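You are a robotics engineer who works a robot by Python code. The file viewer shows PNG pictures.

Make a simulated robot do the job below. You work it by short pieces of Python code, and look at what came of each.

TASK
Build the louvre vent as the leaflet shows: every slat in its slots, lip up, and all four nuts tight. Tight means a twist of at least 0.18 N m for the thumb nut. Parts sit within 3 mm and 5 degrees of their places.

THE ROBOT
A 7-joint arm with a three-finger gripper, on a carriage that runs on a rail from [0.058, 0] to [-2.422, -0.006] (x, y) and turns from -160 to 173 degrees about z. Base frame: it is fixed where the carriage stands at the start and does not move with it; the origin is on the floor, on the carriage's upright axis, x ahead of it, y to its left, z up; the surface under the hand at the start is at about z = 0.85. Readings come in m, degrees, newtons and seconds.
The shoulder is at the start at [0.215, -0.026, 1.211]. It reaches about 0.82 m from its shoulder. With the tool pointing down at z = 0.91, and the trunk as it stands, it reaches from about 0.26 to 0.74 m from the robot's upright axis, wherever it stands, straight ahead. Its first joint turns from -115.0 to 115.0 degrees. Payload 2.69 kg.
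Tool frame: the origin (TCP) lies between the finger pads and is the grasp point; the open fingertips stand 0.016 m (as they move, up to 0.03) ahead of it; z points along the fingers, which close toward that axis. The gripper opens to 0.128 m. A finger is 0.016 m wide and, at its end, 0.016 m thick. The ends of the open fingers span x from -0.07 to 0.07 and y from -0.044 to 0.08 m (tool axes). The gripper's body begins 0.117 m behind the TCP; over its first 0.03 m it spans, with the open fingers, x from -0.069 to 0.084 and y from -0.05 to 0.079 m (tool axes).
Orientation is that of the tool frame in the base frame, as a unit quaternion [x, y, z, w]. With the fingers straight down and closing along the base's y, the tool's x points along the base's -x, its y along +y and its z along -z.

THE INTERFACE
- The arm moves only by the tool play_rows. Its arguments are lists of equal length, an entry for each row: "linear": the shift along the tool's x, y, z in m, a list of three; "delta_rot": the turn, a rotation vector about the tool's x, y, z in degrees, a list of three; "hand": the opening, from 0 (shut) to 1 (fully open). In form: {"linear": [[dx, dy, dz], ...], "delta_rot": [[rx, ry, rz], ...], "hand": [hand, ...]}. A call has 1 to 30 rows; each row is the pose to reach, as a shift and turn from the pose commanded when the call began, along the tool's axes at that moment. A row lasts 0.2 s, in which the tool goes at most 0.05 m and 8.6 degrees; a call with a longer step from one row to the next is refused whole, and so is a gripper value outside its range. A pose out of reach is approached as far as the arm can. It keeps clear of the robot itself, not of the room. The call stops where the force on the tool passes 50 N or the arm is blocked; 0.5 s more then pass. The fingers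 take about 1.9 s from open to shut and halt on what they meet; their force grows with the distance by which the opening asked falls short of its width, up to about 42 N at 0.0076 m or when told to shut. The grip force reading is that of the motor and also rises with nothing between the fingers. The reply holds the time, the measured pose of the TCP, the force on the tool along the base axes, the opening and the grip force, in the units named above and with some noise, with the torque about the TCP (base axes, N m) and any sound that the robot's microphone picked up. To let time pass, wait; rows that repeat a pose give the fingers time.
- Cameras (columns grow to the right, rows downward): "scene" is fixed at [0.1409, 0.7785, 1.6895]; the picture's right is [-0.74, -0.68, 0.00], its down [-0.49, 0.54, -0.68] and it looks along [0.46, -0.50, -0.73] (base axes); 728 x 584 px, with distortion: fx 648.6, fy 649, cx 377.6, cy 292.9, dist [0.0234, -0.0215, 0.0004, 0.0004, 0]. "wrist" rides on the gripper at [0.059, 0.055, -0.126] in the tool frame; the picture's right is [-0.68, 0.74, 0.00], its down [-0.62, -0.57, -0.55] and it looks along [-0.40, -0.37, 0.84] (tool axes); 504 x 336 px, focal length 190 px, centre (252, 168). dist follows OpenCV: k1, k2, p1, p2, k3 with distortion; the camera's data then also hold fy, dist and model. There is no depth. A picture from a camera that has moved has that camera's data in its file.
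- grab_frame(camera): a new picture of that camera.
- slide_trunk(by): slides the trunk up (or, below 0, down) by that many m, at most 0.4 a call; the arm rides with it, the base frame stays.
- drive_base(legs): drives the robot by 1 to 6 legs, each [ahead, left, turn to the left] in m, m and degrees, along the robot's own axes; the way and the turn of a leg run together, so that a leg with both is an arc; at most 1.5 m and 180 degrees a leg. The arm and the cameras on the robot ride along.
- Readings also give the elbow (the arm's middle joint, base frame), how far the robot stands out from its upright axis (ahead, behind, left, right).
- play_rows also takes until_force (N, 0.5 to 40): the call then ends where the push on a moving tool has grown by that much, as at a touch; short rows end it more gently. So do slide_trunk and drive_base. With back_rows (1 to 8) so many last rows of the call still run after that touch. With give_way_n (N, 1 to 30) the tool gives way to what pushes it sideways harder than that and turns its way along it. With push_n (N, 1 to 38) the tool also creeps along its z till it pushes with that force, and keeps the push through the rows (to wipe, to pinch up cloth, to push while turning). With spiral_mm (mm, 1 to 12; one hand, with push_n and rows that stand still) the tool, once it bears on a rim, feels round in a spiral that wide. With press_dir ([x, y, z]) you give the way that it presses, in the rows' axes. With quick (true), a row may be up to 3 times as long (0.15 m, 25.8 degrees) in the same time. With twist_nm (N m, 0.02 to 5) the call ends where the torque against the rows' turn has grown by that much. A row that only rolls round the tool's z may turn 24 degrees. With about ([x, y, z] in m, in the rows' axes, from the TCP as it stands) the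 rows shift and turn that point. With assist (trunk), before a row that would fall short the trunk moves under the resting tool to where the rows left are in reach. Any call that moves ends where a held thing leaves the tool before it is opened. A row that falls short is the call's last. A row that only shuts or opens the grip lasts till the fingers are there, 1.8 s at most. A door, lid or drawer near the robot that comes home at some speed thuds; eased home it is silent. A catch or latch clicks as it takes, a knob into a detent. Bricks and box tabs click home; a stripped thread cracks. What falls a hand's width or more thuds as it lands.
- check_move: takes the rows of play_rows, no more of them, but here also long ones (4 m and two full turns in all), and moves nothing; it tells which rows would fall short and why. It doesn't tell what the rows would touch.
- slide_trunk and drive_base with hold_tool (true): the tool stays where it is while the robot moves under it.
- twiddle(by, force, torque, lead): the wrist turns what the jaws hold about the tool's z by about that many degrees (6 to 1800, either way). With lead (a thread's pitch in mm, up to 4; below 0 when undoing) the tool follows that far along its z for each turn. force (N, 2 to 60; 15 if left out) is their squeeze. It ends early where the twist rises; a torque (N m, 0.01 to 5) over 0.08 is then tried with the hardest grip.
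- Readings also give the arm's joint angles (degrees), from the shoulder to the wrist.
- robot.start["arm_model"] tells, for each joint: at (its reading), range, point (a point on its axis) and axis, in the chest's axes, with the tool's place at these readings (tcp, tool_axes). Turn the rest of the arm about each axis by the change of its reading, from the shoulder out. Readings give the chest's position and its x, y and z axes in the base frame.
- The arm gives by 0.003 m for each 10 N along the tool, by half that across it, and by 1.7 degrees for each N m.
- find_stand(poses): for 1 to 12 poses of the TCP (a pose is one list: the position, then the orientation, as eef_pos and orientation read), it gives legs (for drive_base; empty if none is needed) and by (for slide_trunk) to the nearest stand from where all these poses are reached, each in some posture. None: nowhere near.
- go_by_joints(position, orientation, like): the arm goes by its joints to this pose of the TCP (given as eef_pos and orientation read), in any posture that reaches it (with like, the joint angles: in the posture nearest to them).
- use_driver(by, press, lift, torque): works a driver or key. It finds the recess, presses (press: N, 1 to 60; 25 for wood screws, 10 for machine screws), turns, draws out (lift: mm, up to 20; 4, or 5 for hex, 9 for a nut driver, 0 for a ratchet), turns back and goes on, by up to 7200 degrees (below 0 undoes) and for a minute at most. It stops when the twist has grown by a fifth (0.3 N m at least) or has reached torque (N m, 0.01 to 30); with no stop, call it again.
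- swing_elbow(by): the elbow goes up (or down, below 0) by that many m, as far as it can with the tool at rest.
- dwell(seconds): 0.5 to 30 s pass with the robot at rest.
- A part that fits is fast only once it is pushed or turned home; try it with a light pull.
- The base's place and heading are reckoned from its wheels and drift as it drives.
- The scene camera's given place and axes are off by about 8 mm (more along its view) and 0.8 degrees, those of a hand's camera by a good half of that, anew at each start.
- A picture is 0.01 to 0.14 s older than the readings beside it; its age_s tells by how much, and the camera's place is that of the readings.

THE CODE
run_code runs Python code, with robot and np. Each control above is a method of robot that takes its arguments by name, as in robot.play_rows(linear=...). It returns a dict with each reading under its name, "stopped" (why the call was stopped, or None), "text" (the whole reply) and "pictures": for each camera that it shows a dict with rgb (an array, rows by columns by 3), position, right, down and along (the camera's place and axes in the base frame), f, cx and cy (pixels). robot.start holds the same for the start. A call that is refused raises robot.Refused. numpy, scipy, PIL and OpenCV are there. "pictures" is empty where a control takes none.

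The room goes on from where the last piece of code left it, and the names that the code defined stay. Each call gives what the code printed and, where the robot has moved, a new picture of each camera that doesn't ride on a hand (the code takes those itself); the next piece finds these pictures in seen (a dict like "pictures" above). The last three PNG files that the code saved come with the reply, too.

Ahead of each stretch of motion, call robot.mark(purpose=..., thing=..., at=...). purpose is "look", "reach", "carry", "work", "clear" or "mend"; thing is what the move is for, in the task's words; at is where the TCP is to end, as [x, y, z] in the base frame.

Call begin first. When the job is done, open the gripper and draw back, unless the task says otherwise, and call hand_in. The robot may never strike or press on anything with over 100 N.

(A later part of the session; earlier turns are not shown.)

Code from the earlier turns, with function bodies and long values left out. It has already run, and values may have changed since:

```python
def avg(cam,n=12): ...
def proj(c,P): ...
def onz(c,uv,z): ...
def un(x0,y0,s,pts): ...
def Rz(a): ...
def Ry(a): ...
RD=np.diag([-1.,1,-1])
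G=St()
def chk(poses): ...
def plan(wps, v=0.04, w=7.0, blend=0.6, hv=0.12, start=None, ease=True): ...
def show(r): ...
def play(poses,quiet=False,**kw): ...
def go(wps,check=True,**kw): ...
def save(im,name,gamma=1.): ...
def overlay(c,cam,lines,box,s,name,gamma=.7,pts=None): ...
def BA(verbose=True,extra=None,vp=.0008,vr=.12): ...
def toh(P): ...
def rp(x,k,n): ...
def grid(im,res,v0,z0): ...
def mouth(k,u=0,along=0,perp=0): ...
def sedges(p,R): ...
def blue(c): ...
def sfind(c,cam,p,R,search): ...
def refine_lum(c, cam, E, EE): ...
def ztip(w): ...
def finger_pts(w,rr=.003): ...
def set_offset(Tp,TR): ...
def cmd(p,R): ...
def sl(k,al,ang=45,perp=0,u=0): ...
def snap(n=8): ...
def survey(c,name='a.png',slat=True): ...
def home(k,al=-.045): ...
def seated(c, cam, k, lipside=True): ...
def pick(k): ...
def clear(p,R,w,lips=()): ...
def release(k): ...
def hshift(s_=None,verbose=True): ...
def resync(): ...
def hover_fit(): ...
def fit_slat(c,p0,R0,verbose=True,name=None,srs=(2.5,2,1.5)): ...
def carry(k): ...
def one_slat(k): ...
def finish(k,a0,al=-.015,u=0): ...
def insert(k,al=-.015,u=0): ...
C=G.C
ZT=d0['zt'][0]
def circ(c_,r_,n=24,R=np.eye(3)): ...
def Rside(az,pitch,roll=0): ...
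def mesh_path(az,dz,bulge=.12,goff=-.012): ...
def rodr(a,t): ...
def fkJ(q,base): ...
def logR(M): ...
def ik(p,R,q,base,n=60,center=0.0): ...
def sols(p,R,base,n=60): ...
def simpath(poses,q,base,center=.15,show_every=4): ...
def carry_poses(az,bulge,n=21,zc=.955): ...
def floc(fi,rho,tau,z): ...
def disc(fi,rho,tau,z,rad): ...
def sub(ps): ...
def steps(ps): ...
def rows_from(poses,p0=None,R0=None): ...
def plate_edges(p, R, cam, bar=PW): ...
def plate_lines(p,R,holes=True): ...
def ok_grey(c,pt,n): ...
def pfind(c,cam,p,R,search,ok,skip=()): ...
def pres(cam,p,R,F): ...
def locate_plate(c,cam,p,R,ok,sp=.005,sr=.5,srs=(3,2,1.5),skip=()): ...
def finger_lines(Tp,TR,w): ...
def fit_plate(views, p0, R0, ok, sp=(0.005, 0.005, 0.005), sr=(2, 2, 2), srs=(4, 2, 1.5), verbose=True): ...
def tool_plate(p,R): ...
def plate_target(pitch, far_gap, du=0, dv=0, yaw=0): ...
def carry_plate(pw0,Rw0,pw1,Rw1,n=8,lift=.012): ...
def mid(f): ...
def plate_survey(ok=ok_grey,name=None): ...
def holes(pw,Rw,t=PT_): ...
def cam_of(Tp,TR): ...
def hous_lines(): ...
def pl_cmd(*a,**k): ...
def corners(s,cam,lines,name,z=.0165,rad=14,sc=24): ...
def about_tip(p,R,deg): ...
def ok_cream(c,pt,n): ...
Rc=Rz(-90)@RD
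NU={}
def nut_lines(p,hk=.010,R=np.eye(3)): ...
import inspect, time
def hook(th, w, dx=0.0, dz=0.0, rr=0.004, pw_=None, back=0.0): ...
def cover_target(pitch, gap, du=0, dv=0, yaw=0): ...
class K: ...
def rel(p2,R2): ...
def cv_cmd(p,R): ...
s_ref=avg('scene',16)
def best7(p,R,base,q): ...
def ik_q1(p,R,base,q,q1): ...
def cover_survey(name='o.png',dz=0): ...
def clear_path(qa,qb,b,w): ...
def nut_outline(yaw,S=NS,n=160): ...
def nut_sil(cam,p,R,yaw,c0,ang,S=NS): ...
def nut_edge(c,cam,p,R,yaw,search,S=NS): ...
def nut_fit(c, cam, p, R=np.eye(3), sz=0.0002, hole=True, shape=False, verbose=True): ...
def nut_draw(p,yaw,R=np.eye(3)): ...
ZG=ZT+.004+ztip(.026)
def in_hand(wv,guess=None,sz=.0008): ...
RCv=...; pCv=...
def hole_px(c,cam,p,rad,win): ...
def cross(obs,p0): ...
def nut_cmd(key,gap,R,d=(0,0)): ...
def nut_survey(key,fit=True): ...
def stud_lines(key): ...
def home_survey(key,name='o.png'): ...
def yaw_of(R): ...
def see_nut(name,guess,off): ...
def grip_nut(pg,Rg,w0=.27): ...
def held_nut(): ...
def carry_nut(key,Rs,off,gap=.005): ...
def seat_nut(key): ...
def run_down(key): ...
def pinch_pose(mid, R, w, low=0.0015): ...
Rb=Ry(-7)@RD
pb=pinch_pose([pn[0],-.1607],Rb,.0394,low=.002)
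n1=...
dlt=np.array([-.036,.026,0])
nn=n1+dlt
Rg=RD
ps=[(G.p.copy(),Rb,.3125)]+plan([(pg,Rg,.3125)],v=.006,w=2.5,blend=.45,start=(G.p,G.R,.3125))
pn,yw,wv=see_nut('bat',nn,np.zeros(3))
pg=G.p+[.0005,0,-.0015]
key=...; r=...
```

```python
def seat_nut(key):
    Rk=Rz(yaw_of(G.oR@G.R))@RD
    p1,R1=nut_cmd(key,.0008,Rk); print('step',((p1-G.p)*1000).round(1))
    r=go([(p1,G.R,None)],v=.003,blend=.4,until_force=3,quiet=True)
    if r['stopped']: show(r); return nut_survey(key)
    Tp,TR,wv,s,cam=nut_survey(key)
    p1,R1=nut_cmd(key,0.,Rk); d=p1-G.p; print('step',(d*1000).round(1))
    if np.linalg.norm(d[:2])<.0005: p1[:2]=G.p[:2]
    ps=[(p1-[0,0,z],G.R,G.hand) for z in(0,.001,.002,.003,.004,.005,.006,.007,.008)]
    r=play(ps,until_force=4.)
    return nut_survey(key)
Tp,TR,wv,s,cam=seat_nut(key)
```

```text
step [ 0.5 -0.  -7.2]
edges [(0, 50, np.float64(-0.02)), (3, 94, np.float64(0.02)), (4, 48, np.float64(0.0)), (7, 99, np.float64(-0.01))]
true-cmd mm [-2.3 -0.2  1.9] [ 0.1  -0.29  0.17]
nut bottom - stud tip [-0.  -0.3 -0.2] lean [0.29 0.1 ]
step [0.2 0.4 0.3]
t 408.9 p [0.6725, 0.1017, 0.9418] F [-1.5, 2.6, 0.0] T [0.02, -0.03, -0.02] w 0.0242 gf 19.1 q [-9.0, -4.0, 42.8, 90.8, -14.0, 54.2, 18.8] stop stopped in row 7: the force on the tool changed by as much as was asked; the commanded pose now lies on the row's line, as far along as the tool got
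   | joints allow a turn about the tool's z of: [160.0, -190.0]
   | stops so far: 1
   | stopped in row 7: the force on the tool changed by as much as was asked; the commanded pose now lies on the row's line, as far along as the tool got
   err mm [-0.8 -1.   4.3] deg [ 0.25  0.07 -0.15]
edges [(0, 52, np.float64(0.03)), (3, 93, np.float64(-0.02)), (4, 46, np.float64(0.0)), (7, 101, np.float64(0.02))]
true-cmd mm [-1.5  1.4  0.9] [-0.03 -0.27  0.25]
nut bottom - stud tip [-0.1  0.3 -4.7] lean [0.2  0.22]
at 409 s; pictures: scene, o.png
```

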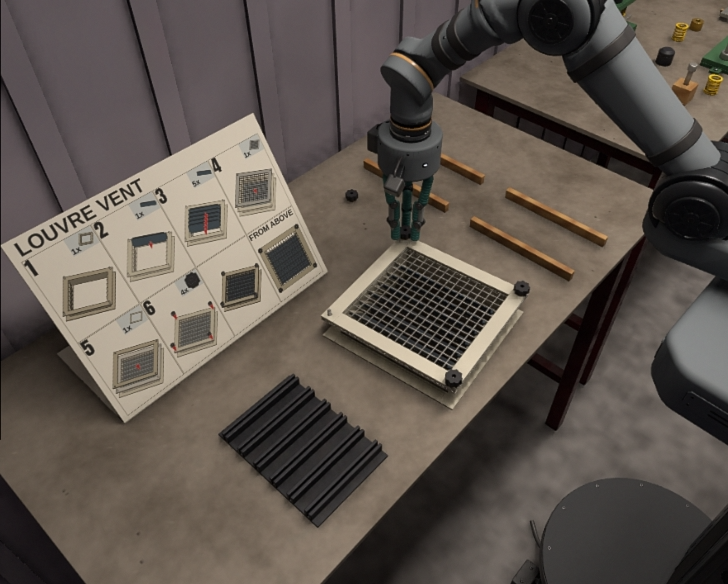

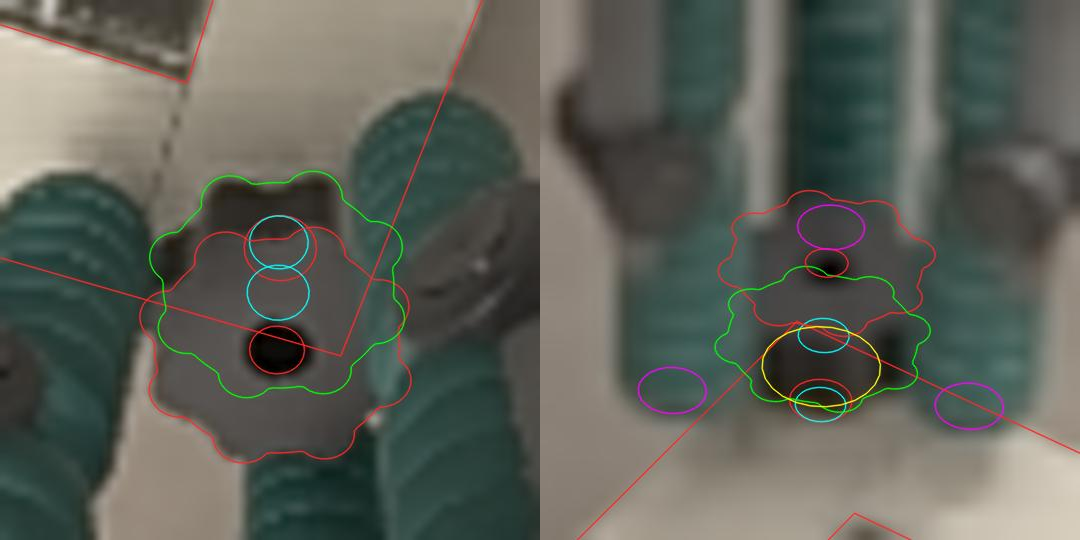

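```python
p1=G.p+[-.0003,.0006,0]
r=play([(p1-[0,0,z],G.R,G.hand) for z in(.0005,.0012,.002)],until_force=3.)
Tp,TR,wv,s,cam=nut_survey(key)
Tp,TR,wv,s,cam=run_down(key)
```

```text
t 409.8 p [0.6725, 0.1017, 0.9418] F [-0.2, 1.6, 1.2] T [0.03, 0.01, -0.01] w 0.0242 gf 19.6 q [-9.0, -4.0, 42.8, 90.9, -14.0, 54.1, 18.9] stop stopped in row 2: the force on the tool changed by as much as was asked; the commanded pose now lies on the row's line, as far along as the tool got
   | joints allow a turn about the tool's z of: [160.0, -190.0]
   | stops so far: 1
   | stopped in row 2: the force on the tool changed by as much as was asked; the commanded pose now lies on the row's line, as far along as the tool got
   err mm [ 0.3 -0.6  2. ] deg [0. 0. 0.]
edges [(0, 52, np.float64(0.0)), (3, 93, np.float64(-0.01)), (4, 46, np.float64(0.01)), (7, 98, np.float64(0.01))]
true-cmd mm [-1.6  1.4  0.9] [-0.12 -0.29  0.24]
nut bottom - stud tip [-0.1  0.3 -4.8] lean [0.22 0.13]
['time_s: 476.1', 'eef_pos: [0.6735, 0.1019, 0.9365]', 'mean force: [-0.21, 0.05, 0.09]', 'grip_width: 0.0367', 'joint angles: [-28.8, 22.6, 45.5, 86.5, -15.8, 56.8, 152.5]', 'fingers rolled: 1220.0', 'strokes: 8'] 1220.0
['time_s: 507.3', 'eef_pos: [0.6728, 0.1008, 0.9369]', 'mean force: [-0.07, 0.08, -0.15]', 'grip_width: 0.0367', 'joint angles: [-9.0, -4.6, 44.2, 89.5, -15.4, 55.1, 3.9]', 'fingers rolled: 233.0', 'strokes: 4', 'stopped: the twist at the wrist rose to the torque asked for'] 1453.0
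edges [(0, 57, np.float64(-0.01)), (3, 102, np.float64(0.01)), (4, 51, np.float64(0.0)), (7, 85, np.float64(-0.01))]
true-cmd mm [-1.6  2.3  0.3] [ 0.11 -0.24 -0.04]
nut 68 pts mad px 0.16 outline-hole mm [-0.33  0.27 -0.58] yaw 1.0 []
tool - stud xy [-0.1  0.1] tips above cover 4.2 nut above home (wrist ray) [-0.1 -0.1  1.7] yaw 1.0
at 507 s; pictures: scene, o.png
```

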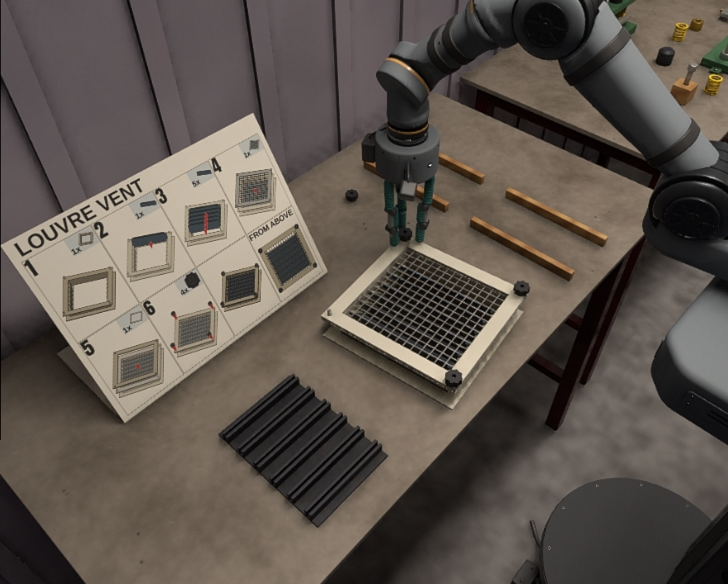

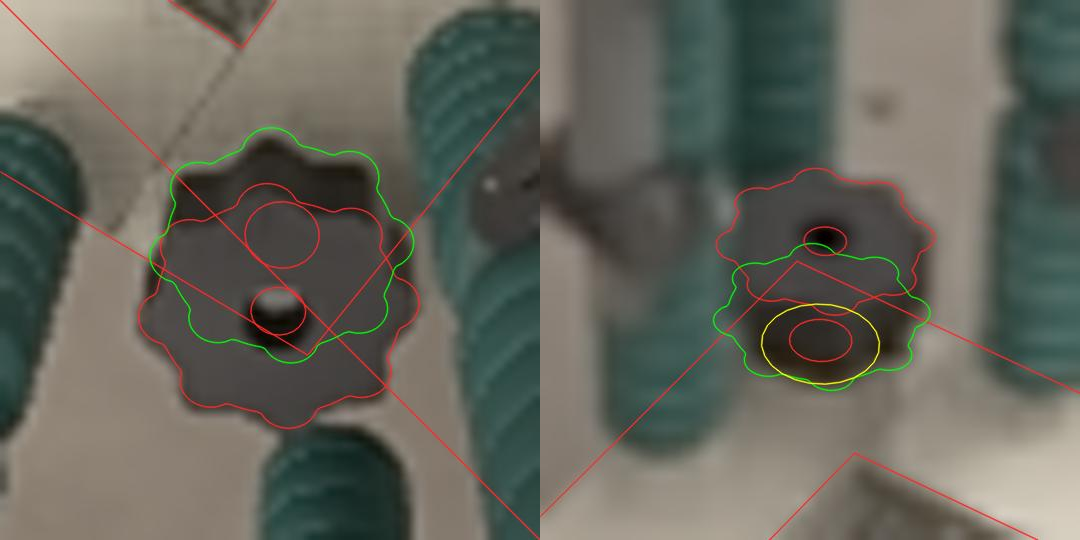

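```python
OFF=np.array([-.0022,.002,0]); nf=NU['far'][0]-OFF
for ln in(18,20,22,24):
    Rf_=Ry(-ln)@Rc; pfp=pinch_pose([nf[0]-.002,nf[1]],Rf_,.0394,low=.002); q,e_,_,sv=ik(pfp,Rf_,np.array([0,0,60,60,-10,50,60.]),(.052,-1.49,1.17),center=.1); print(ln,pfp.round(4),q.round(0),round(e_,4))
ln=21; Rf_=Ry(-ln)@Rc; pfp=pinch_pose([nf[0]-.002,nf[1]],Rf_,.0394,low=.002); phf=pfp-Rf_[:,2]*.03
p0_=G.p.copy(); ps0=yaw_of(G.R); print(ps0)
ps=plan([(p0_+[0,0,.028],Rz(ps0)@RD,.30,.6),(p0_*.6+phf*.4+[0,0,.035],Ry(-9)@Rz(ps0*.55-90*.45)@RD,.31),(phf-Rf_[:,2]*.012,Rf_,.31),(phf,Rf_,.31,.4)],v=.04,blend=.7)
t=chk(sub(ps+[(pfp,Rf_,.31)])); print(len(ps),t)
Q,wst=simpath(ps,np.array(G.last['joint angles']),(.052,-1.49,1.17),show_every=3)
assert 'every row' in t
robot.mark(purpose='reach',thing='thumb nut',at=pfp.round(4).tolist())
r=play(ps); print(r['chest position']); pn,yw,wv=see_nut('far',NU['far'][0],OFF)
```

```text
18 [0.8675 0.0392 0.8877] [ -6.   2.  74.  40. -16.  56.  79.] 0.0
20 [0.8666 0.0392 0.888 ] [ -7.   2.  70.  49. -14.  48.  81.] 0.0
22 [0.8657 0.0392 0.8882] [ -7.   3.  68.  56. -12.  40.  84.] 0.0
24 [0.8647 0.0392 0.8884] [ -8.   4.  66.  61. -11.  34.  86.] 0.0
-5.7352434080364185
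16 every row is in reach
   0 [ -9.  -5.  43.  90. -15.  56.   3.] el [0.48 0.06 1.36] wr [0.68 0.1  1.23] e 0.0 sv 0.065
   3 [ -9.  -2.  42.  87. -15.  56.  14.] el [0.48 0.05 1.36] wr [0.68 0.09 1.24] e 0.0 sv 0.063
   6 [-11.   2.  45.  82. -15.  53.  33.] el [0.49 0.05 1.35] wr [0.7  0.08 1.24] e 0.0 sv 0.06
   9 [-12.   7.  50.  75. -12.  49.  50.] el [0.51 0.04 1.33] wr [0.72 0.06 1.22] e 0.0 sv 0.056
   12 [-14.  11.  57.  66. -11.  45.  69.] el [0.52 0.04 1.3 ] wr [0.74 0.04 1.2 ] e 0.0 sv 0.051
   15 [-16.  14.  63.  57. -12.  44.  79.] el [0.54 0.04 1.27] wr [0.76 0.04 1.18] e 0.0 sv 0.045
t 511.0 p [0.8565, 0.0414, 0.9138] F [0.0, 0.9, -0.4] T [-0.01, -0.02, -0.02] w 0.0391 gf 0.1 q [-13.8, 11.2, 64.2, 56.1, -12.2, 45.3, 79.6] stop None
   | joints allow a turn about the tool's z of: [100.0, -260.0]
   | stops so far: 1
   err mm [ 1.1  2.2 -2.3] deg [ 0.25  0.22 -0.04]
[0.0522, 0.0006, 1.1701]
nut 1 pts mad px 0.0 outline-hole mm [ 0.  0. -0.] yaw 16.0 []
far [0.8645 0.0481 0.8678] offset mm [-3.5 -6.9  0. ]
at 511 s; pictures: scene, o.png
```

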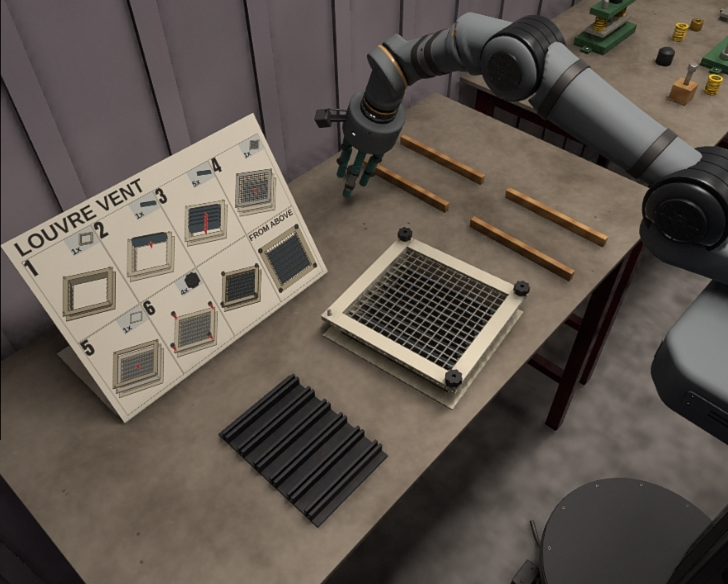

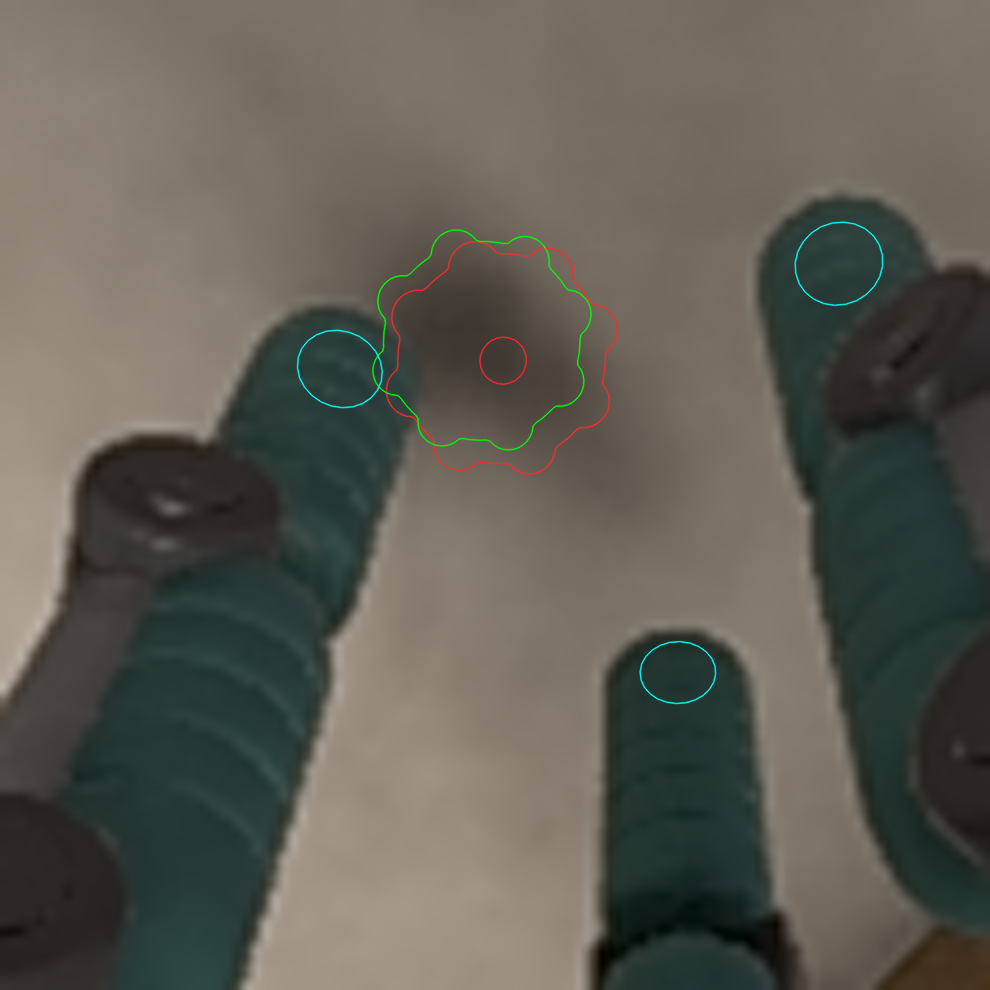

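```python
wv=snap(6); s=avg('scene',10)
overlay(wv,cam_of(G.p,G.R),[],(0,0,504,336),2.2,'w.png',.8)
overlay(s,C['S'],[circ(NU['far'][0],.013)]+[(l,(0,255,255)) for l in finger_lines(G.p+OFF,G.R,.039)[0::3]],(310,150,390,230),12,'o.png')
print(r['text'])
```

```text
time_s: 511.0
eef_pos: [0.8565, 0.0414, 0.9138]
orientation: [0.696, 0.695, 0.129, 0.126]
ft_force: [0.0, 0.9, -0.4]
wrist_torque: [-0.01, -0.02, -0.02]
grip_width: 0.0391
grasp_force: 0.1
joint angles: [-13.8, 11.2, 64.2, 56.1, -12.2, 45.3, 79.6]
elbow: [0.539, 0.0342, 1.2615]
joints allow a turn about the tool's z of: [100.0, -260.0]
trunk travel left (down, up): [-0.787, 0.203]
robot x, y, heading: [0.0471, -0.0042, -1.7]
stands out: [0.848, 2.686, 0.219, 0.219]
chest position: [0.0522, 0.0006, 1.1701]
chest axes: [[0.9997, -0.0259, -0.0001], [0.0259, 0.9997, 0.0002], [0.0001, -0.0002, 1.0]]
stops so far: 1
at 511 s; pictures: w.png, o.png
```

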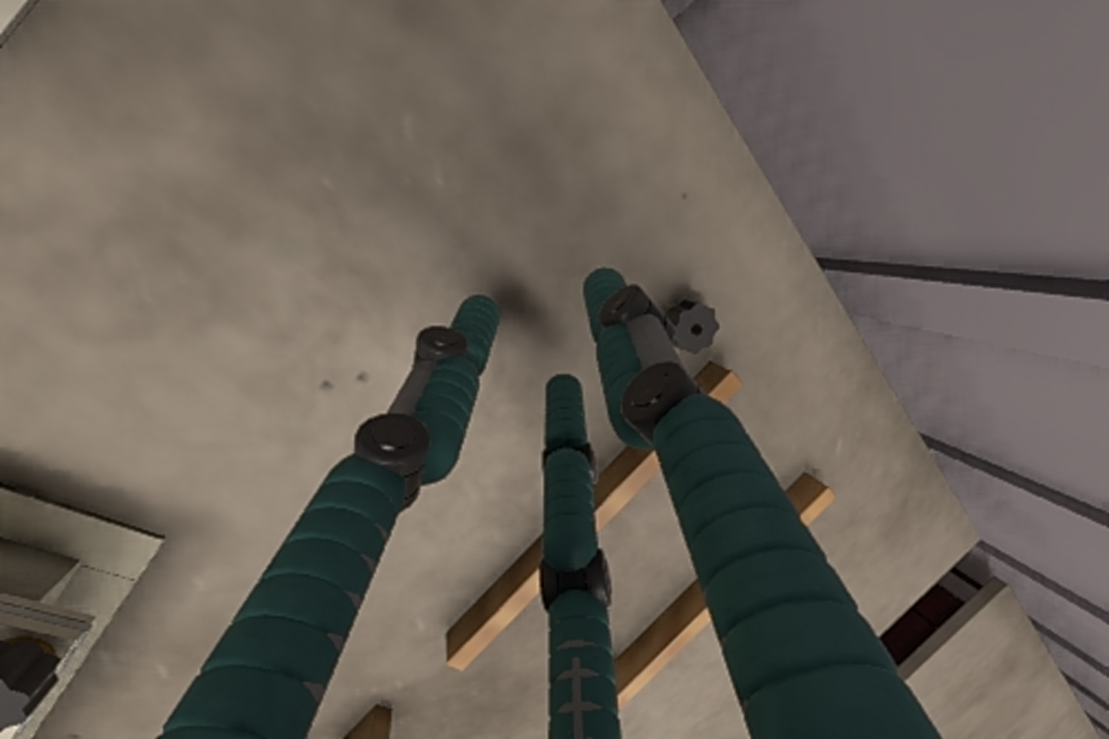

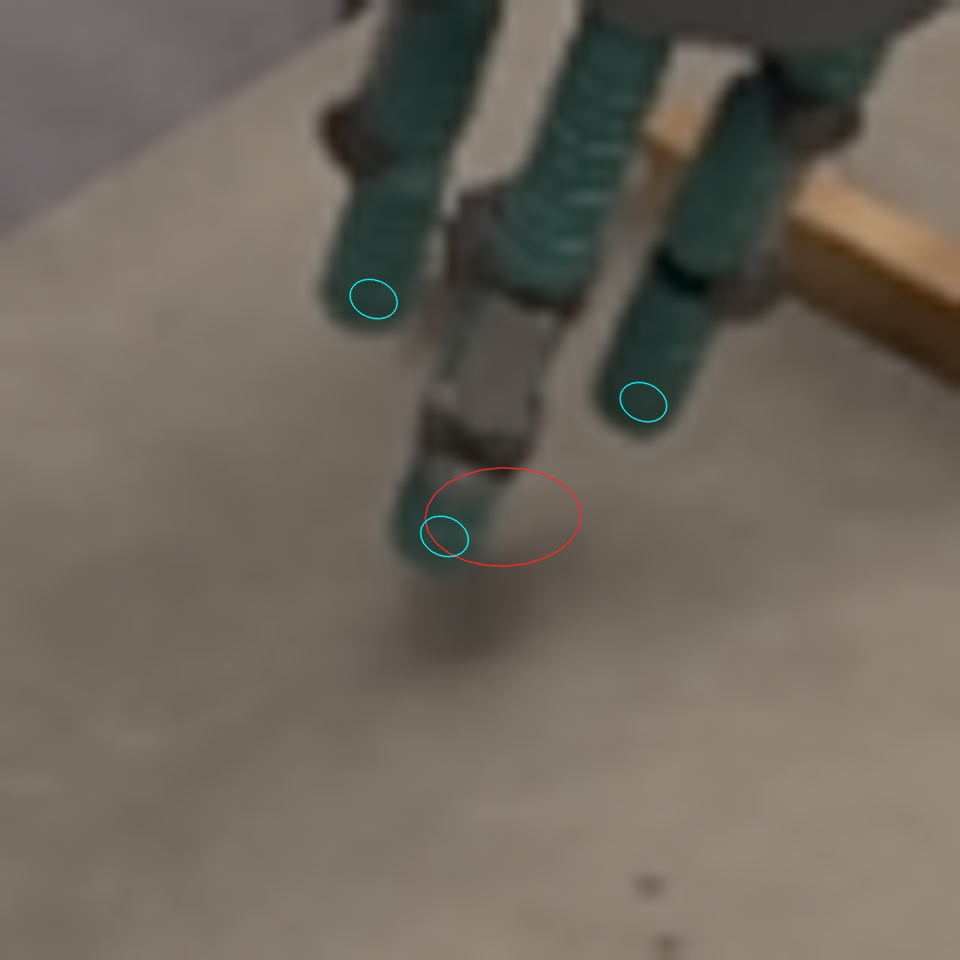

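```python
cam=cam_of(G.p,G.R); g=np.array(onz(cam,np.array([697,329])/2.2-.27,.868)).ravel(); print(g)
pn,yw,_=nut_fit(wv,cam,g); print(pn,np.degrees(yw),'true about',pn+OFF)
u,v=proj(cam,pn)[0].round().astype(int); overlay(wv,cam,nut_draw(pn,yw),(u-40,v-35,u+40,v+45),11,'o.png')
p2,R2=fit_plate([(s,C['S'],.5)],pCv,RCv,ok_cream,sp=(.003,.003,.001),sr=(.02,.02,1),srs=(3,1.5)); e=holes(p2,R2)
low=[(finger_pts(h*.128,.004)@R.T+p)[:,2].min().round(3) for p,R,h in ps]; print(low)
d=np.abs(s['f32']-s_ref['f32']).mean(2); save(np.dstack([np.clip(d*5,0,255)]*3),'c.png')
# the batten's end and the table's far edge, from the wrist picture
print([np.array(onz(cam,np.array(uv)/2.2-.27,z)).ravel()[:2].round(3).tolist() for uv,z in(((712,362),ZT),((728,372),ZT+.02),((741,384),ZT+.02),((665,0),ZT),((820,262),ZT),((978,540),ZT))])
```

```text
[ 0.9171 -0.0247  0.868 ]
nut 61 pts mad px 0.19 outline-hole mm [0.41 0.05 0.01] yaw 2.0 []
[ 0.9171 -0.0243  0.868 ] 2.0574983097601875 true about [ 0.9149 -0.0223  0.868 ]
edges [(0, 45, 0.04), (1, 61, -0.02), (2, 47, -0.08), (3, 51, -0.03), (4, 41, 0.03), (5, 53, 0.12), (6, 43, 0.04), (7, 49, -0.07)]
  hole ++ [-0.3 -0.3  3.7]
  hole +- [-0.  -0.3  3.6]
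  hole -+ [-0.3 -0.6  3.7]
  hole -- [-0.  -0.6  3.6]
[np.float64(0.917), np.float64(0.929), np.float64(0.933), np.float64(0.933), np.float64(0.932), np.float64(0.931), np.float64(0.929), np.float64(0.926), np.float64(0.921), np.float64(0.916), np.float64(0.91), np.float64(0.905), np.float64(0.9), np.float64(0.894), np.float64(0.887), np.float64(0.882)]
[[0.917, -0.058], [0.914, -0.054], [0.915, -0.066], [0.998, 0.088], [0.999, -0.064], [0.994, -0.403]]
at 511 s; pictures: o.png, c.png
```

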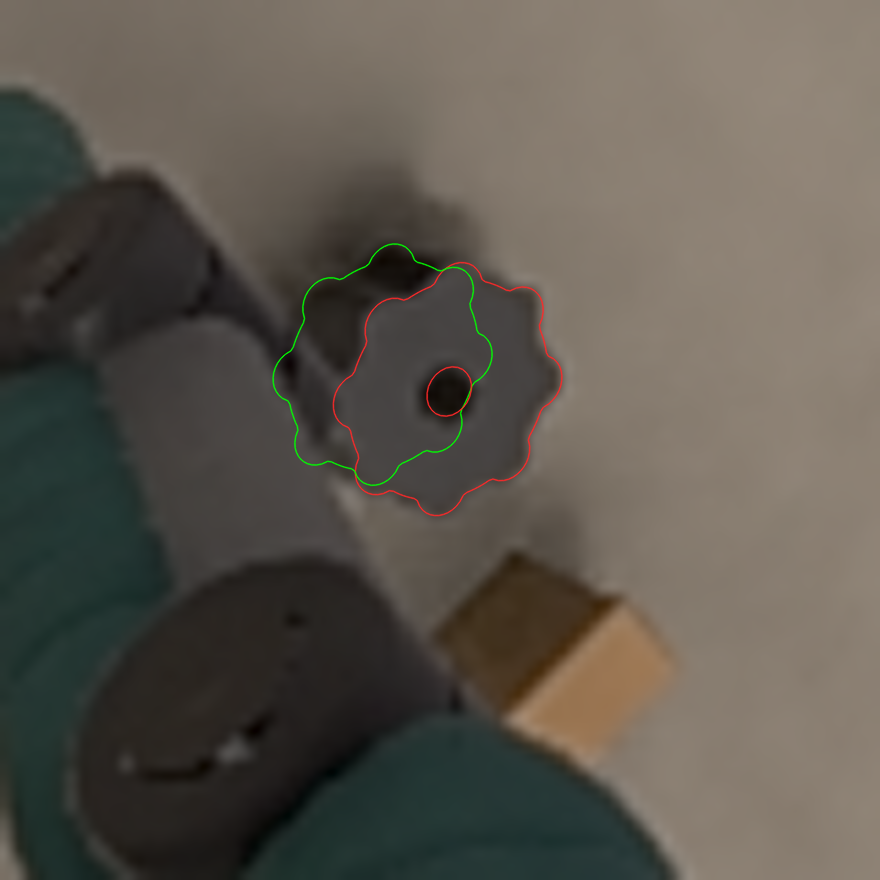

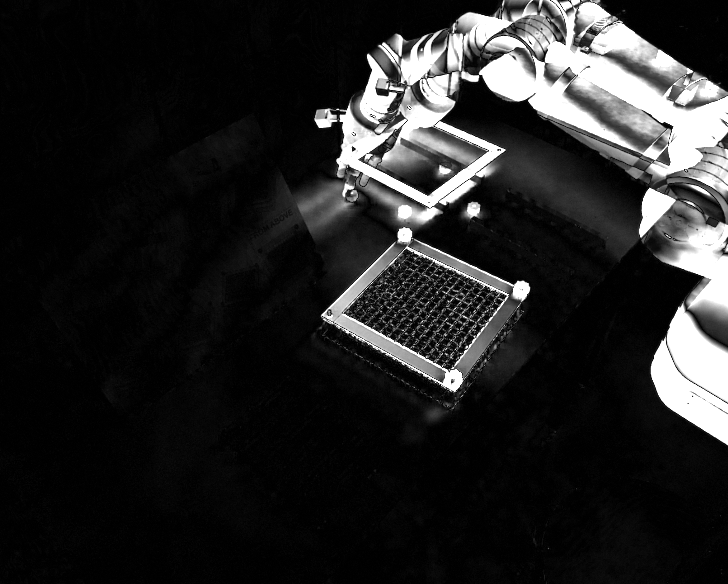

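```python
pts=[((437,637),ZT),((515,553),ZT),((507,718),ZT+.02),((622,597),ZT+.02),((680,662),ZT+.02),((595,755),ZT+.02)]
B=[np.array(onz(cam,un(u-40,v-35,11,[a])[0],z)).ravel() for a,z in pts]; print(np.round(B,4))
YB=max(B[2][1],B[3][1]); XB=max(B[1][0],B[3][0]); print(YB,XB)
def gaps(p,R,w,nut):
    fp=finger_pts(w,.004)@R.T+p
    dn=np.hypot(np.maximum(np.linalg.norm(fp[:,:2]-nut[:2],axis=1)-.0129,-.003).clip(0),np.maximum(fp[:,2]-nut[2],0)).min()
    db=np.linalg.norm(np.c_[np.maximum(fp[:,0]-XB,0),np.maximum(fp[:,1]-YB,0),np.maximum(fp[:,2]-ZT-.02,0)],axis=1).min()
    return dn,db
def lean_R(az,ln,roll=0): return Rz(az)@Ry(-ln)@Rc@Rz(roll)
for az in(0,-15,-25,-35,-45):
    for ln in range(30,60,2):
        R=lean_R(az,ln); e1=Rz(az)[:,0]; p=pinch_pose(pn[:2]-.002*e1[:2],R,.038,low=.002)
        q,e_,_,sv=ik(p,R@Rz(-120),np.array([0,0,65,55,-20,40,-20.]),(.052,-1.49,1.17),center=.05)
        if e_<1e-4 and q[3]>=50: break
    best=max(((min(gaps(pinch_pose(pn[:2]-.002*e1[:2]+Rz(az)[:2,1]*dy,R,w,low=.002),R,w,pn)),w,dy) for w in np.arange(.033,.046,.001) for dy in np.arange(-.002,.006,.0005)))
    print(az,ln,q.round(0),np.round(best,4))
```

```text
[[ 0.9034 -0.0569  0.8517]
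 [ 0.9161 -0.0566  0.8517]
 [ 0.8991 -0.055   0.8717]
 [ 0.9162 -0.0547  0.8717]
 [ 0.9166 -0.0663  0.8717]
 [ 0.9034 -0.0669  0.8717]]
-0.05471431663733506 0.9162079726518946
0 32 [  5.  -6.  72.  51.  -7.  28. -38.] [0.0007 0.042  0.0035]
-15 34 [ -6.   4.  72.  54. -29.  27.  -3.] [0.0012 0.042  0.003 ]
-25 36 [-13.   9.  74.  51. -44.  32.  17.] [0.0021 0.037  0.    ]
-35 58 [-54.  53.  92.  30. -89.  34.  60.] [0.0034 0.04   0.    ]
-45 58 [-36.  27.  91.  32. -89.  51.  62.] [0.0051 0.044  0.    ]
at 511 s; pictures: none, as the robot has not moved
```

```python
AZ,LN,WO=-26,37,.0375
Rp4=lean_R(AZ,LN); e1=Rz(AZ)[:,0]
p4=pinch_pose(pn[:2]-.0012*e1[:2],Rp4,WO,low=.002); ph4=p4-Rp4[:,2]*.028
print([np.round(gaps(p4-Rp4[:,2]*b,Rp4,WO,pn),4).tolist() for b in(0,.004,.008,.012,.016,.02,.028)])
psA=plan([((G.p+ph4)/2+[0,0,.008],lean_R(AZ/2,(21+LN)/2),WO/.128),(ph4,Rp4,WO/.128,.7)],v=.02,w=5,blend=.7)
print('tips',[(finger_pts(h*.128,.004)@R.T+p)[:,2].min().round(3).item() for p,R,h in psA])
def nut_path(n,az): R=lean_R(az,LN); return np.array(n)+R@(Rp4.T@(p4-pn)),R,.22
dest=np.array([.746,.005,pn[2]])
wB=[nut_path(pn+[-.004,.008,.005],AZ+2),nut_path(pn*.7+dest*.3+[0,.012,.006],2),nut_path(pn*.3+dest*.7+[0,.005,.006],25),nut_path(dest+[0,0,.003],32)]
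psB=plan(wB,v=.025,w=6,start=(p4,Rp4,.22)); psC=plan([(np.r_[dest[:2],ZG],Rz(-58)@RD,.31)],start=psB[-1])
Q,wst=simpath(psA+[(p4,Rp4,.3)]+psB+psC,np.array(G.last['joint angles']),(.052,-1.49,1.17),center=.05,show_every=2)
print(len(psA),len(psB),len(psC),chk(sub(psA+[(p4,Rp4,.3)]+psB+psC)))
```

```text
[[0.0023, 0.0018], [0.0024, 0.0028], [0.0028, 0.0039], [0.0041, 0.0049], [0.0058, 0.0064], [0.0085, 0.0081], [0.0152, 0.0131]]
tips [0.882, 0.884, 0.885, 0.885, 0.884, 0.881, 0.879, 0.877, 0.876]
   0 [-15.  13.  63.  59. -12.  42.  83.] el [0.54 0.04 1.27] wr [0.75 0.04 1.18] e 0.0 sv 0.047
   2 [-20.  19.  63.  61. -17.  35.  96.] el [0.53 0.04 1.27] wr [0.75 0.04 1.17] e 0.0 sv 0.051
   4 [-26.  26.  65.  59. -25.  31. 110.] el [0.53 0.05 1.26] wr [0.74 0.05 1.16] e 0.0 sv 0.052
   6 [-31.  33.  69.  53. -33.  31. 121.] el [0.53 0.06 1.24] wr [0.74 0.05 1.14] e 0.0 sv 0.051
   8 [-35.  37.  73.  47. -38.  33. 127.] el [0.53 0.07 1.22] wr [0.75 0.06 1.13] e 0.0 sv 0.051
   10 [-32.  34.  77.  43. -35.  32. 122.] el [0.53 0.06 1.2 ] wr [0.75 0.05 1.12] e 0.0 sv 0.049
   12 [-34.  39.  69.  61. -18.  16. 105.] el [0.52 0.05 1.24] wr [0.72 0.03 1.12] e 0.0 sv 0.04
   14 [-0. -1. 59. 86.  8. -2. 83.] el [ 0.53 -0.    1.29] wr [ 0.7  -0.    1.12] e 0.0 sv 0.023
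   16 [ 48. -60.  64.  72.   2.   8.  83.] el [ 0.48 -0.07  1.26] wr [ 0.67 -0.04  1.12] e 0.0 sv 0.02
   18 [ 69. -80.  69.  60.  24.  19.  47.] el [ 0.44 -0.1   1.24] wr [ 0.64 -0.07  1.12] e 0.0 sv 0.046
   20 [ 82. -92.  70.  59.  34.  23.  28.] el [ 0.41 -0.11  1.24] wr [ 0.61 -0.08  1.12] e 0.0 sv 0.054
   22 [ 77. -88.  66.  66.  32.  24.  28.] el [ 0.42 -0.11  1.25] wr [ 0.61 -0.08  1.12] e 0.0 sv 0.053
   24 [ 53. -64.  60.  74.   9.  32.  45.] el [ 0.47 -0.08  1.28] wr [ 0.66 -0.05  1.15] e 0.0 sv 0.065
   26 [ 35. -45.  62.  65.  -9.  53.  50.] el [ 0.5  -0.05  1.28] wr [ 0.71 -0.02  1.16] e 0.0 sv 0.061
   28 [ 22. -32.  66.  55. -19.  70.  47.] el [ 0.53 -0.03  1.25] wr [0.75 0.01 1.17] e 0.0 sv 0.048
9 12 7 would fall short: row 25, 26, 27, 28, 29 (row 25: joint 7 at its end (1 is at the shoulder); short by 0.001 m and 4.0 degrees; another posture of the arm reaches the last pose; with assist the robot looks for a place from which the rows are in reach)
at 511 s; pictures: scene
```

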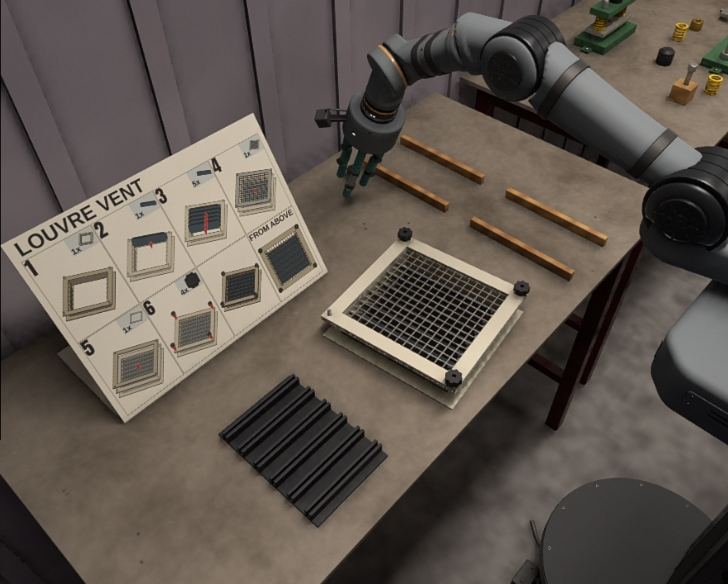

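```python
def sim_fixed(poses,q,base,q1):
    for i,(p,R,h) in enumerate(poses):
        q,e_=ik_q1(np.array(p),R,base,q,q1)
        if i%2==0 or i==len(poses)-1: print(i,q.round(0).tolist(),round(e_,1),end=' | ')
    print()
dest=np.array([.746,.020,pn[2]])
wB=[nut_path(pn+[0,.010,.005],AZ+3),nut_path(pn+[0,.032,.006],10),nut_path(pn+[-.02,.044,.006],32),nut_path(dest+[0,0,.003],36)]
psB=plan(wB,v=.028,w=6,start=(p4,Rp4,.22)); psC=plan([(np.r_[dest[:2],ZG],Rz(-54)@RD,.31)],start=psB[-1])
for q1 in(-14,0): sim_fixed(psA+[(p4,Rp4,.3)]+psB+psC,np.array(G.last['joint angles']),(.052,-1.49,1.17),q1)
allp=psA+[(p4,Rp4,.3)]+psB+psC
print(len(psB),len(psC),chk(allp[3:][-30:] if len(allp)>30 else allp))
print([np.round(gaps(p,R,.031,np.array([9,9,0])),4)[1].item() for p,R,h in psB])
```

```text
0 [-14.0, 12.0, 63.0, 59.0, -13.0, 42.0, 83.0] 0.0 | 2 [-14.0, 12.0, 62.0, 63.0, -19.0, 34.0, 100.0] 0.0 | 4 [-14.0, 11.0, 63.0, 64.0, -30.0, 29.0, 119.0] 0.0 | 6 [-14.0, 10.0, 65.0, 63.0, -43.0, 28.0, 137.0] 0.0 | 8 [-14.0, 9.0, 67.0, 62.0, -52.0, 29.0, 148.0] 0.0 | 10 [-14.0, 10.0, 72.0, 54.0, -46.0, 28.0, 139.0] 0.0 | 12 [-14.0, 13.0, 69.0, 60.0, -32.0, 18.0, 122.0] 0.0 | 14 [-14.0, 16.0, 68.0, 62.0, 4.0, 15.0, 77.0] 0.0 | 16 [-14.0, 19.0, 69.0, 60.0, 30.0, 21.0, 37.0] 0.0 | 18 [-14.0, 22.0, 70.0, 58.0, 37.0, 31.0, 14.0] 0.0 | 20 [-14.0, 25.0, 70.0, 59.0, 40.0, 38.0, -2.0] 0.0 | 22 [-14.0, 27.0, 61.0, 81.0, 60.0, 33.0, -26.0] 0.0 | 24 [-14.0, 29.0, 55.0, 98.0, 78.0, 33.0, -49.0] 0.0 | 26 [-14.0, 31.0, 51.0, 109.0, 87.0, 34.0, -64.0] 0.0 | 28 [-14.0, 27.0, 50.0, 102.0, 62.0, 26.0, -31.0] 0.0 | 30 [-14.0, 20.0, 53.0, 88.0, 13.0, 34.0, 19.0] 0.0 | 32 [-14.0, 15.0, 60.0, 69.0, -13.0, 57.0, 35.0] 0.0 | 33 [-14.0, 14.0, 62.0, 63.0, -17.0, 64.0, 35.0] 0.0 | 
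0 [0.0, -7.0, 62.0, 60.0, -15.0, 41.0, 90.0] 0.0 | 2 [0.0, -7.0, 62.0, 64.0, -23.0, 34.0, 107.0] 0.0 | 4 [0.0, -8.0, 62.0, 65.0, -35.0, 30.0, 126.0] 0.0 | 6 [0.0, -9.0, 65.0, 64.0, -47.0, 30.0, 144.0] 0.0 | 8 [0.0, -9.0, 67.0, 62.0, -55.0, 32.0, 153.0] 0.0 | 10 [0.0, -8.0, 72.0, 54.0, -50.0, 31.0, 146.0] 0.0 | 12 [0.0, -6.0, 69.0, 62.0, -41.0, 20.0, 134.0] 0.0 | 14 [0.0, -2.0, 67.0, 65.0, -9.0, 13.0, 94.0] 0.0 | 16 [0.0, 1.0, 68.0, 64.0, 29.0, 17.0, 44.0] 0.0 | 18 [0.0, 4.0, 68.0, 63.0, 41.0, 26.0, 16.0] 0.0 | 20 [0.0, 6.0, 67.0, 65.0, 45.0, 33.0, -2.0] 0.0 | 22 [0.0, 8.0, 59.0, 85.0, 68.0, 29.0, -28.0] 0.0 | 24 [0.0, 10.0, 53.0, 102.0, 89.0, 30.0, -55.0] 0.0 | 26 [0.0, 11.0, 50.0, 113.0, 99.0, 33.0, -70.0] 0.0 | 28 [0.0, 7.0, 49.0, 106.0, 72.0, 23.0, -34.0] 0.0 | 30 [0.0, 1.0, 51.0, 91.0, 13.0, 31.0, 25.0] 0.0 | 32 [0.0, -3.0, 59.0, 71.0, -12.0, 55.0, 40.0] 0.0 | 33 [0.0, -5.0, 62.0, 65.0, -17.0, 63.0, 40.0] 0.0 | 
17 7 every row is in reach
[0.0097, 0.0156, 0.0193, 0.023, 0.0268, 0.0305, 0.0338, 0.0368, 0.0395, 0.0421, 0.0437, 0.0439, 0.0437, 0.0435, 0.0433, 0.0431, 0.0431]
at 511 s; pictures: scene
```

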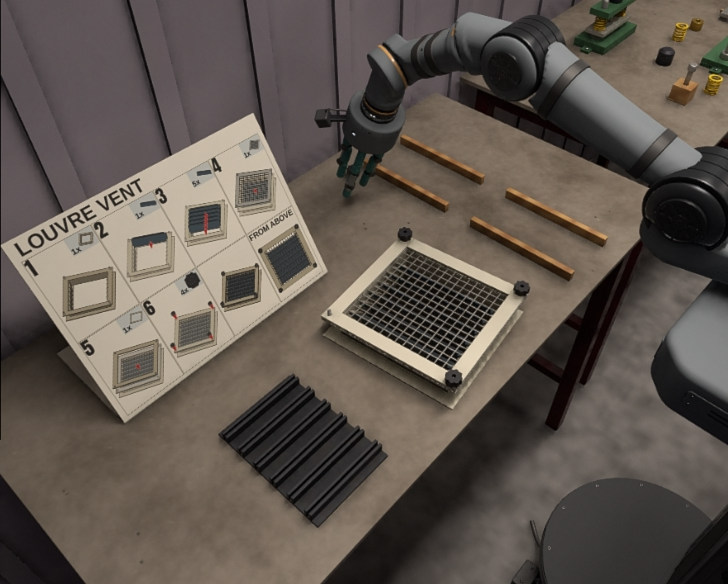

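```python
robot.mark(purpose='reach',thing='thumb nut',at=p4.round(4).tolist())
r=play(psA); pn_old=pn.copy(); pn,yw,wv=see_nut('far',pn_old,np.zeros(3))
cam=cam_of(G.p,G.R); sh=(pn-pn_old)*[1,1,0]
bl=np.array([[.86,YB,ZT+.02],[XB,YB,ZT+.02],[XB,YB-.012,ZT+.02],[.86,YB-.012,ZT+.02]])+sh
u,v=proj(cam,pn)[0].round().astype(int); overlay(wv,cam,nut_draw(pn,yw)+[bl,np.array([[.86,YB,ZT],[XB,YB,ZT],[XB,YB,ZT+.02]])+sh],(u-55,v-40,u+55,v+70),9,'o.png')
s=avg('scene',10); overlay(s,C['S'],[circ(pn+OFF,.013)]+[(l,(0,255,255)) for l in finger_lines(G.p+OFF,G.R,.0375)[0::3]],(315,135,395,215),11,'c.png')
```

```text
t 513.1 p [0.8979, -0.0132, 0.9095] F [0.0, -0.3, 0.2] T [-0.03, 0.0, 0.0] w 0.0373 gf 0.0 q [-32.5, 33.1, 71.7, 50.3, -40.3, 31.5, 130.7] stop None
   | joints allow a turn about the tool's z of: [70.0, -320.0]
   | stops so far: 1
   err mm [ 0.1  1.7 -1.7] deg [0.06 0.12 0.16]
nut 31 pts mad px 0.11 outline-hole mm [-0.12  0.73  0.01] yaw 2.0 []
far [ 0.918  -0.0217  0.868 ] offset mm [-0.9 -2.6 -0. ]
at 513 s; pictures: scene, o.png, c.png
```

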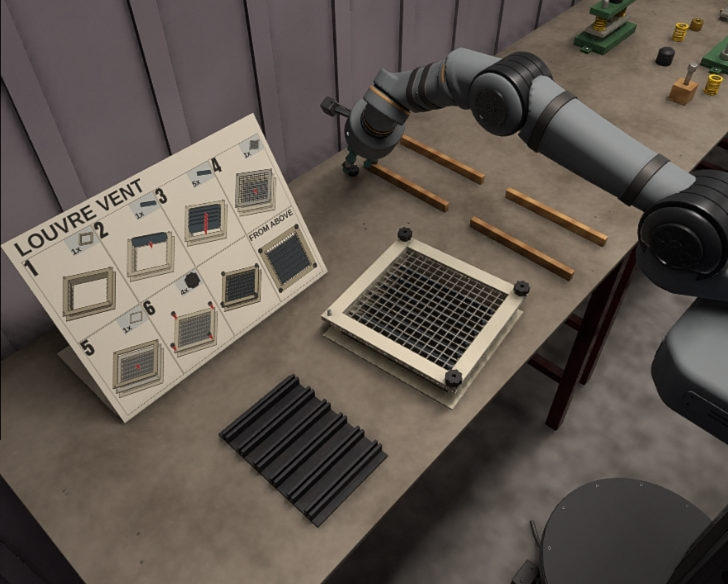

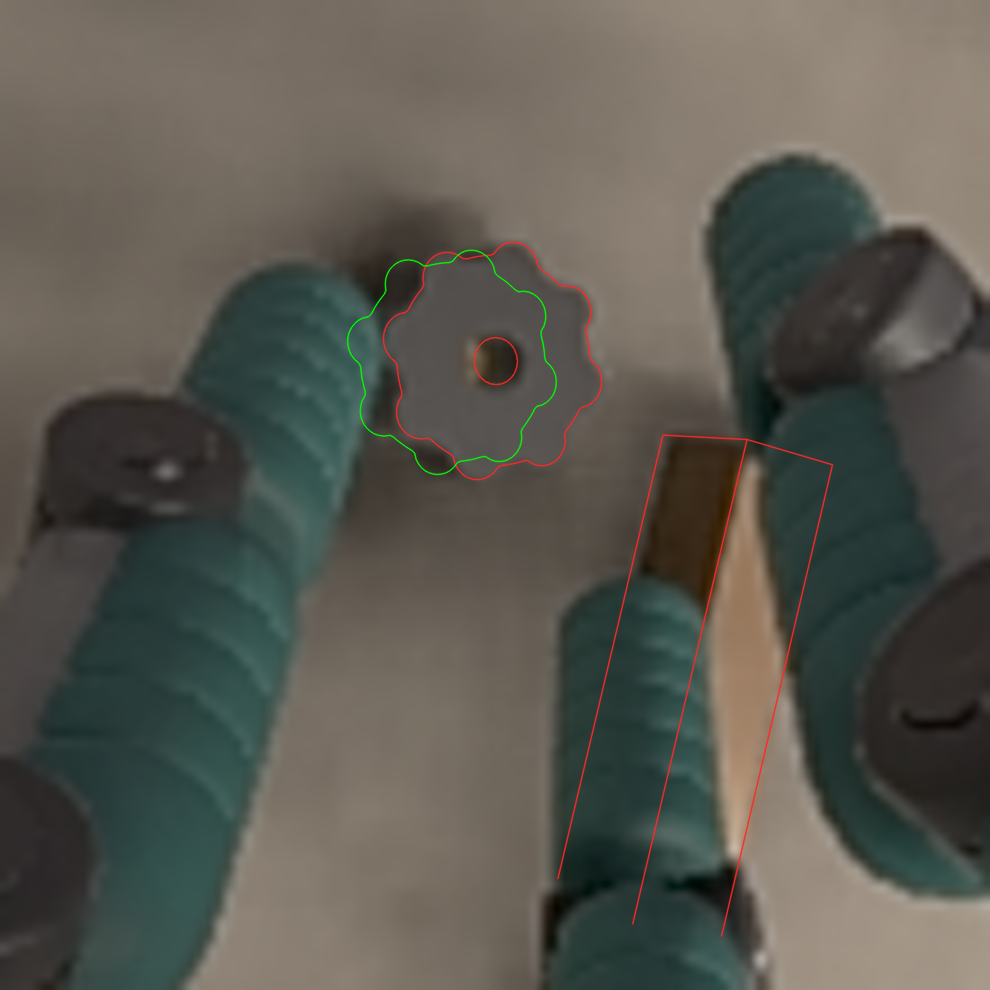

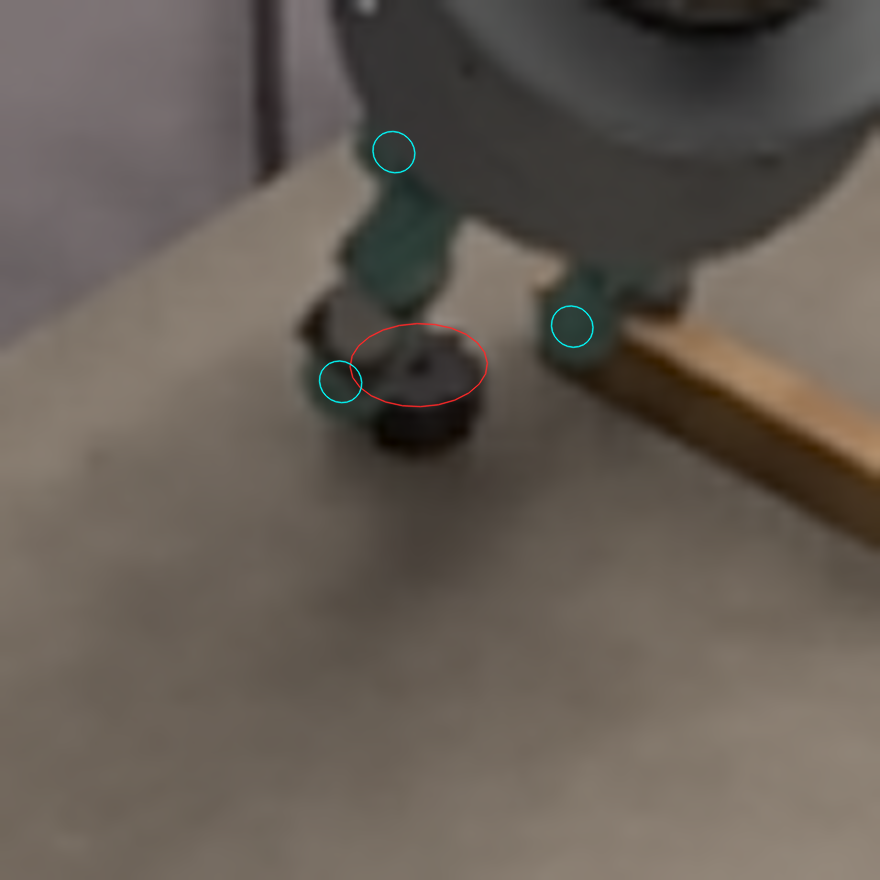

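```python
YB+=sh[1]; XB+=sh[0]
p4=pinch_pose(pn[:2]-.0012*e1[:2],Rp4,WO,low=.003)
ps=plan([(p4-Rp4[:,2]*.02,Rp4,None),(p4,Rp4,None,.7)],v=.007,blend=.45)
r=play(ps,until_force=4.)
time.sleep(.2); wv=snap(8); cam=cam_of(G.p,G.R); n1,y1,_=nut_fit(wv,cam,pn); print(((n1-pn)*1000).round(1))
if not r['stopped'] and np.linalg.norm((n1-pn)[:2])<.002:
    r=play([(p4,Rp4,.21)]); time.sleep(.2); wv=snap(8)
    n1,y1,_=nut_fit(wv,cam,n1); print(((n1-pn)*1000).round(1),np.degrees(y1))
u,v=proj(cam,n1)[0].round().astype(int); overlay(wv,cam,nut_draw(n1,y1),(u-45,v-45,u+55,v+55),9,'o.png')
```

```text
t 514.7 p [0.9121, -0.016, 0.8898] F [0.4, 0.0, 0.3] T [0.01, -0.02, -0.03] w 0.0373 gf 0.1 q [-27.0, 26.5, 77.4, 42.6, -39.9, 34.0, 129.5] stop None
   | joints allow a turn about the tool's z of: [60.0, -320.0]
   | stops so far: 1
   err mm [-1.1  3.3  0. ] deg [0.06 0.12 0.16]
nut 21 pts mad px 0.11 outline-hole mm [-0.    0.41  0.02] yaw 4.0 []
[ 0.4 -1.   0. ]
t 515.8 p [0.9121, -0.016, 0.8898] F [0.0, 0.5, -0.5] T [-0.01, -0.01, 0.0] w 0.03 gf 12.7 q [-27.0, 26.5, 77.4, 42.6, -39.9, 34.0, 129.5] stop None
   | mean force: [0.0, -0.09, 0.18]
   | joints allow a turn about the tool's z of: [60.0, -320.0]
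   | stops so far: 1
   err mm [-1.1  3.3  0. ] deg [0.06 0.12 0.16]
nut 27 pts mad px 0.27 outline-hole mm [-0.09  0.51  0.1 ] yaw 4.0 []
[ 0.9 -0.8  0.1] 4.3609660735569316
at 516 s; pictures: scene, o.png
```

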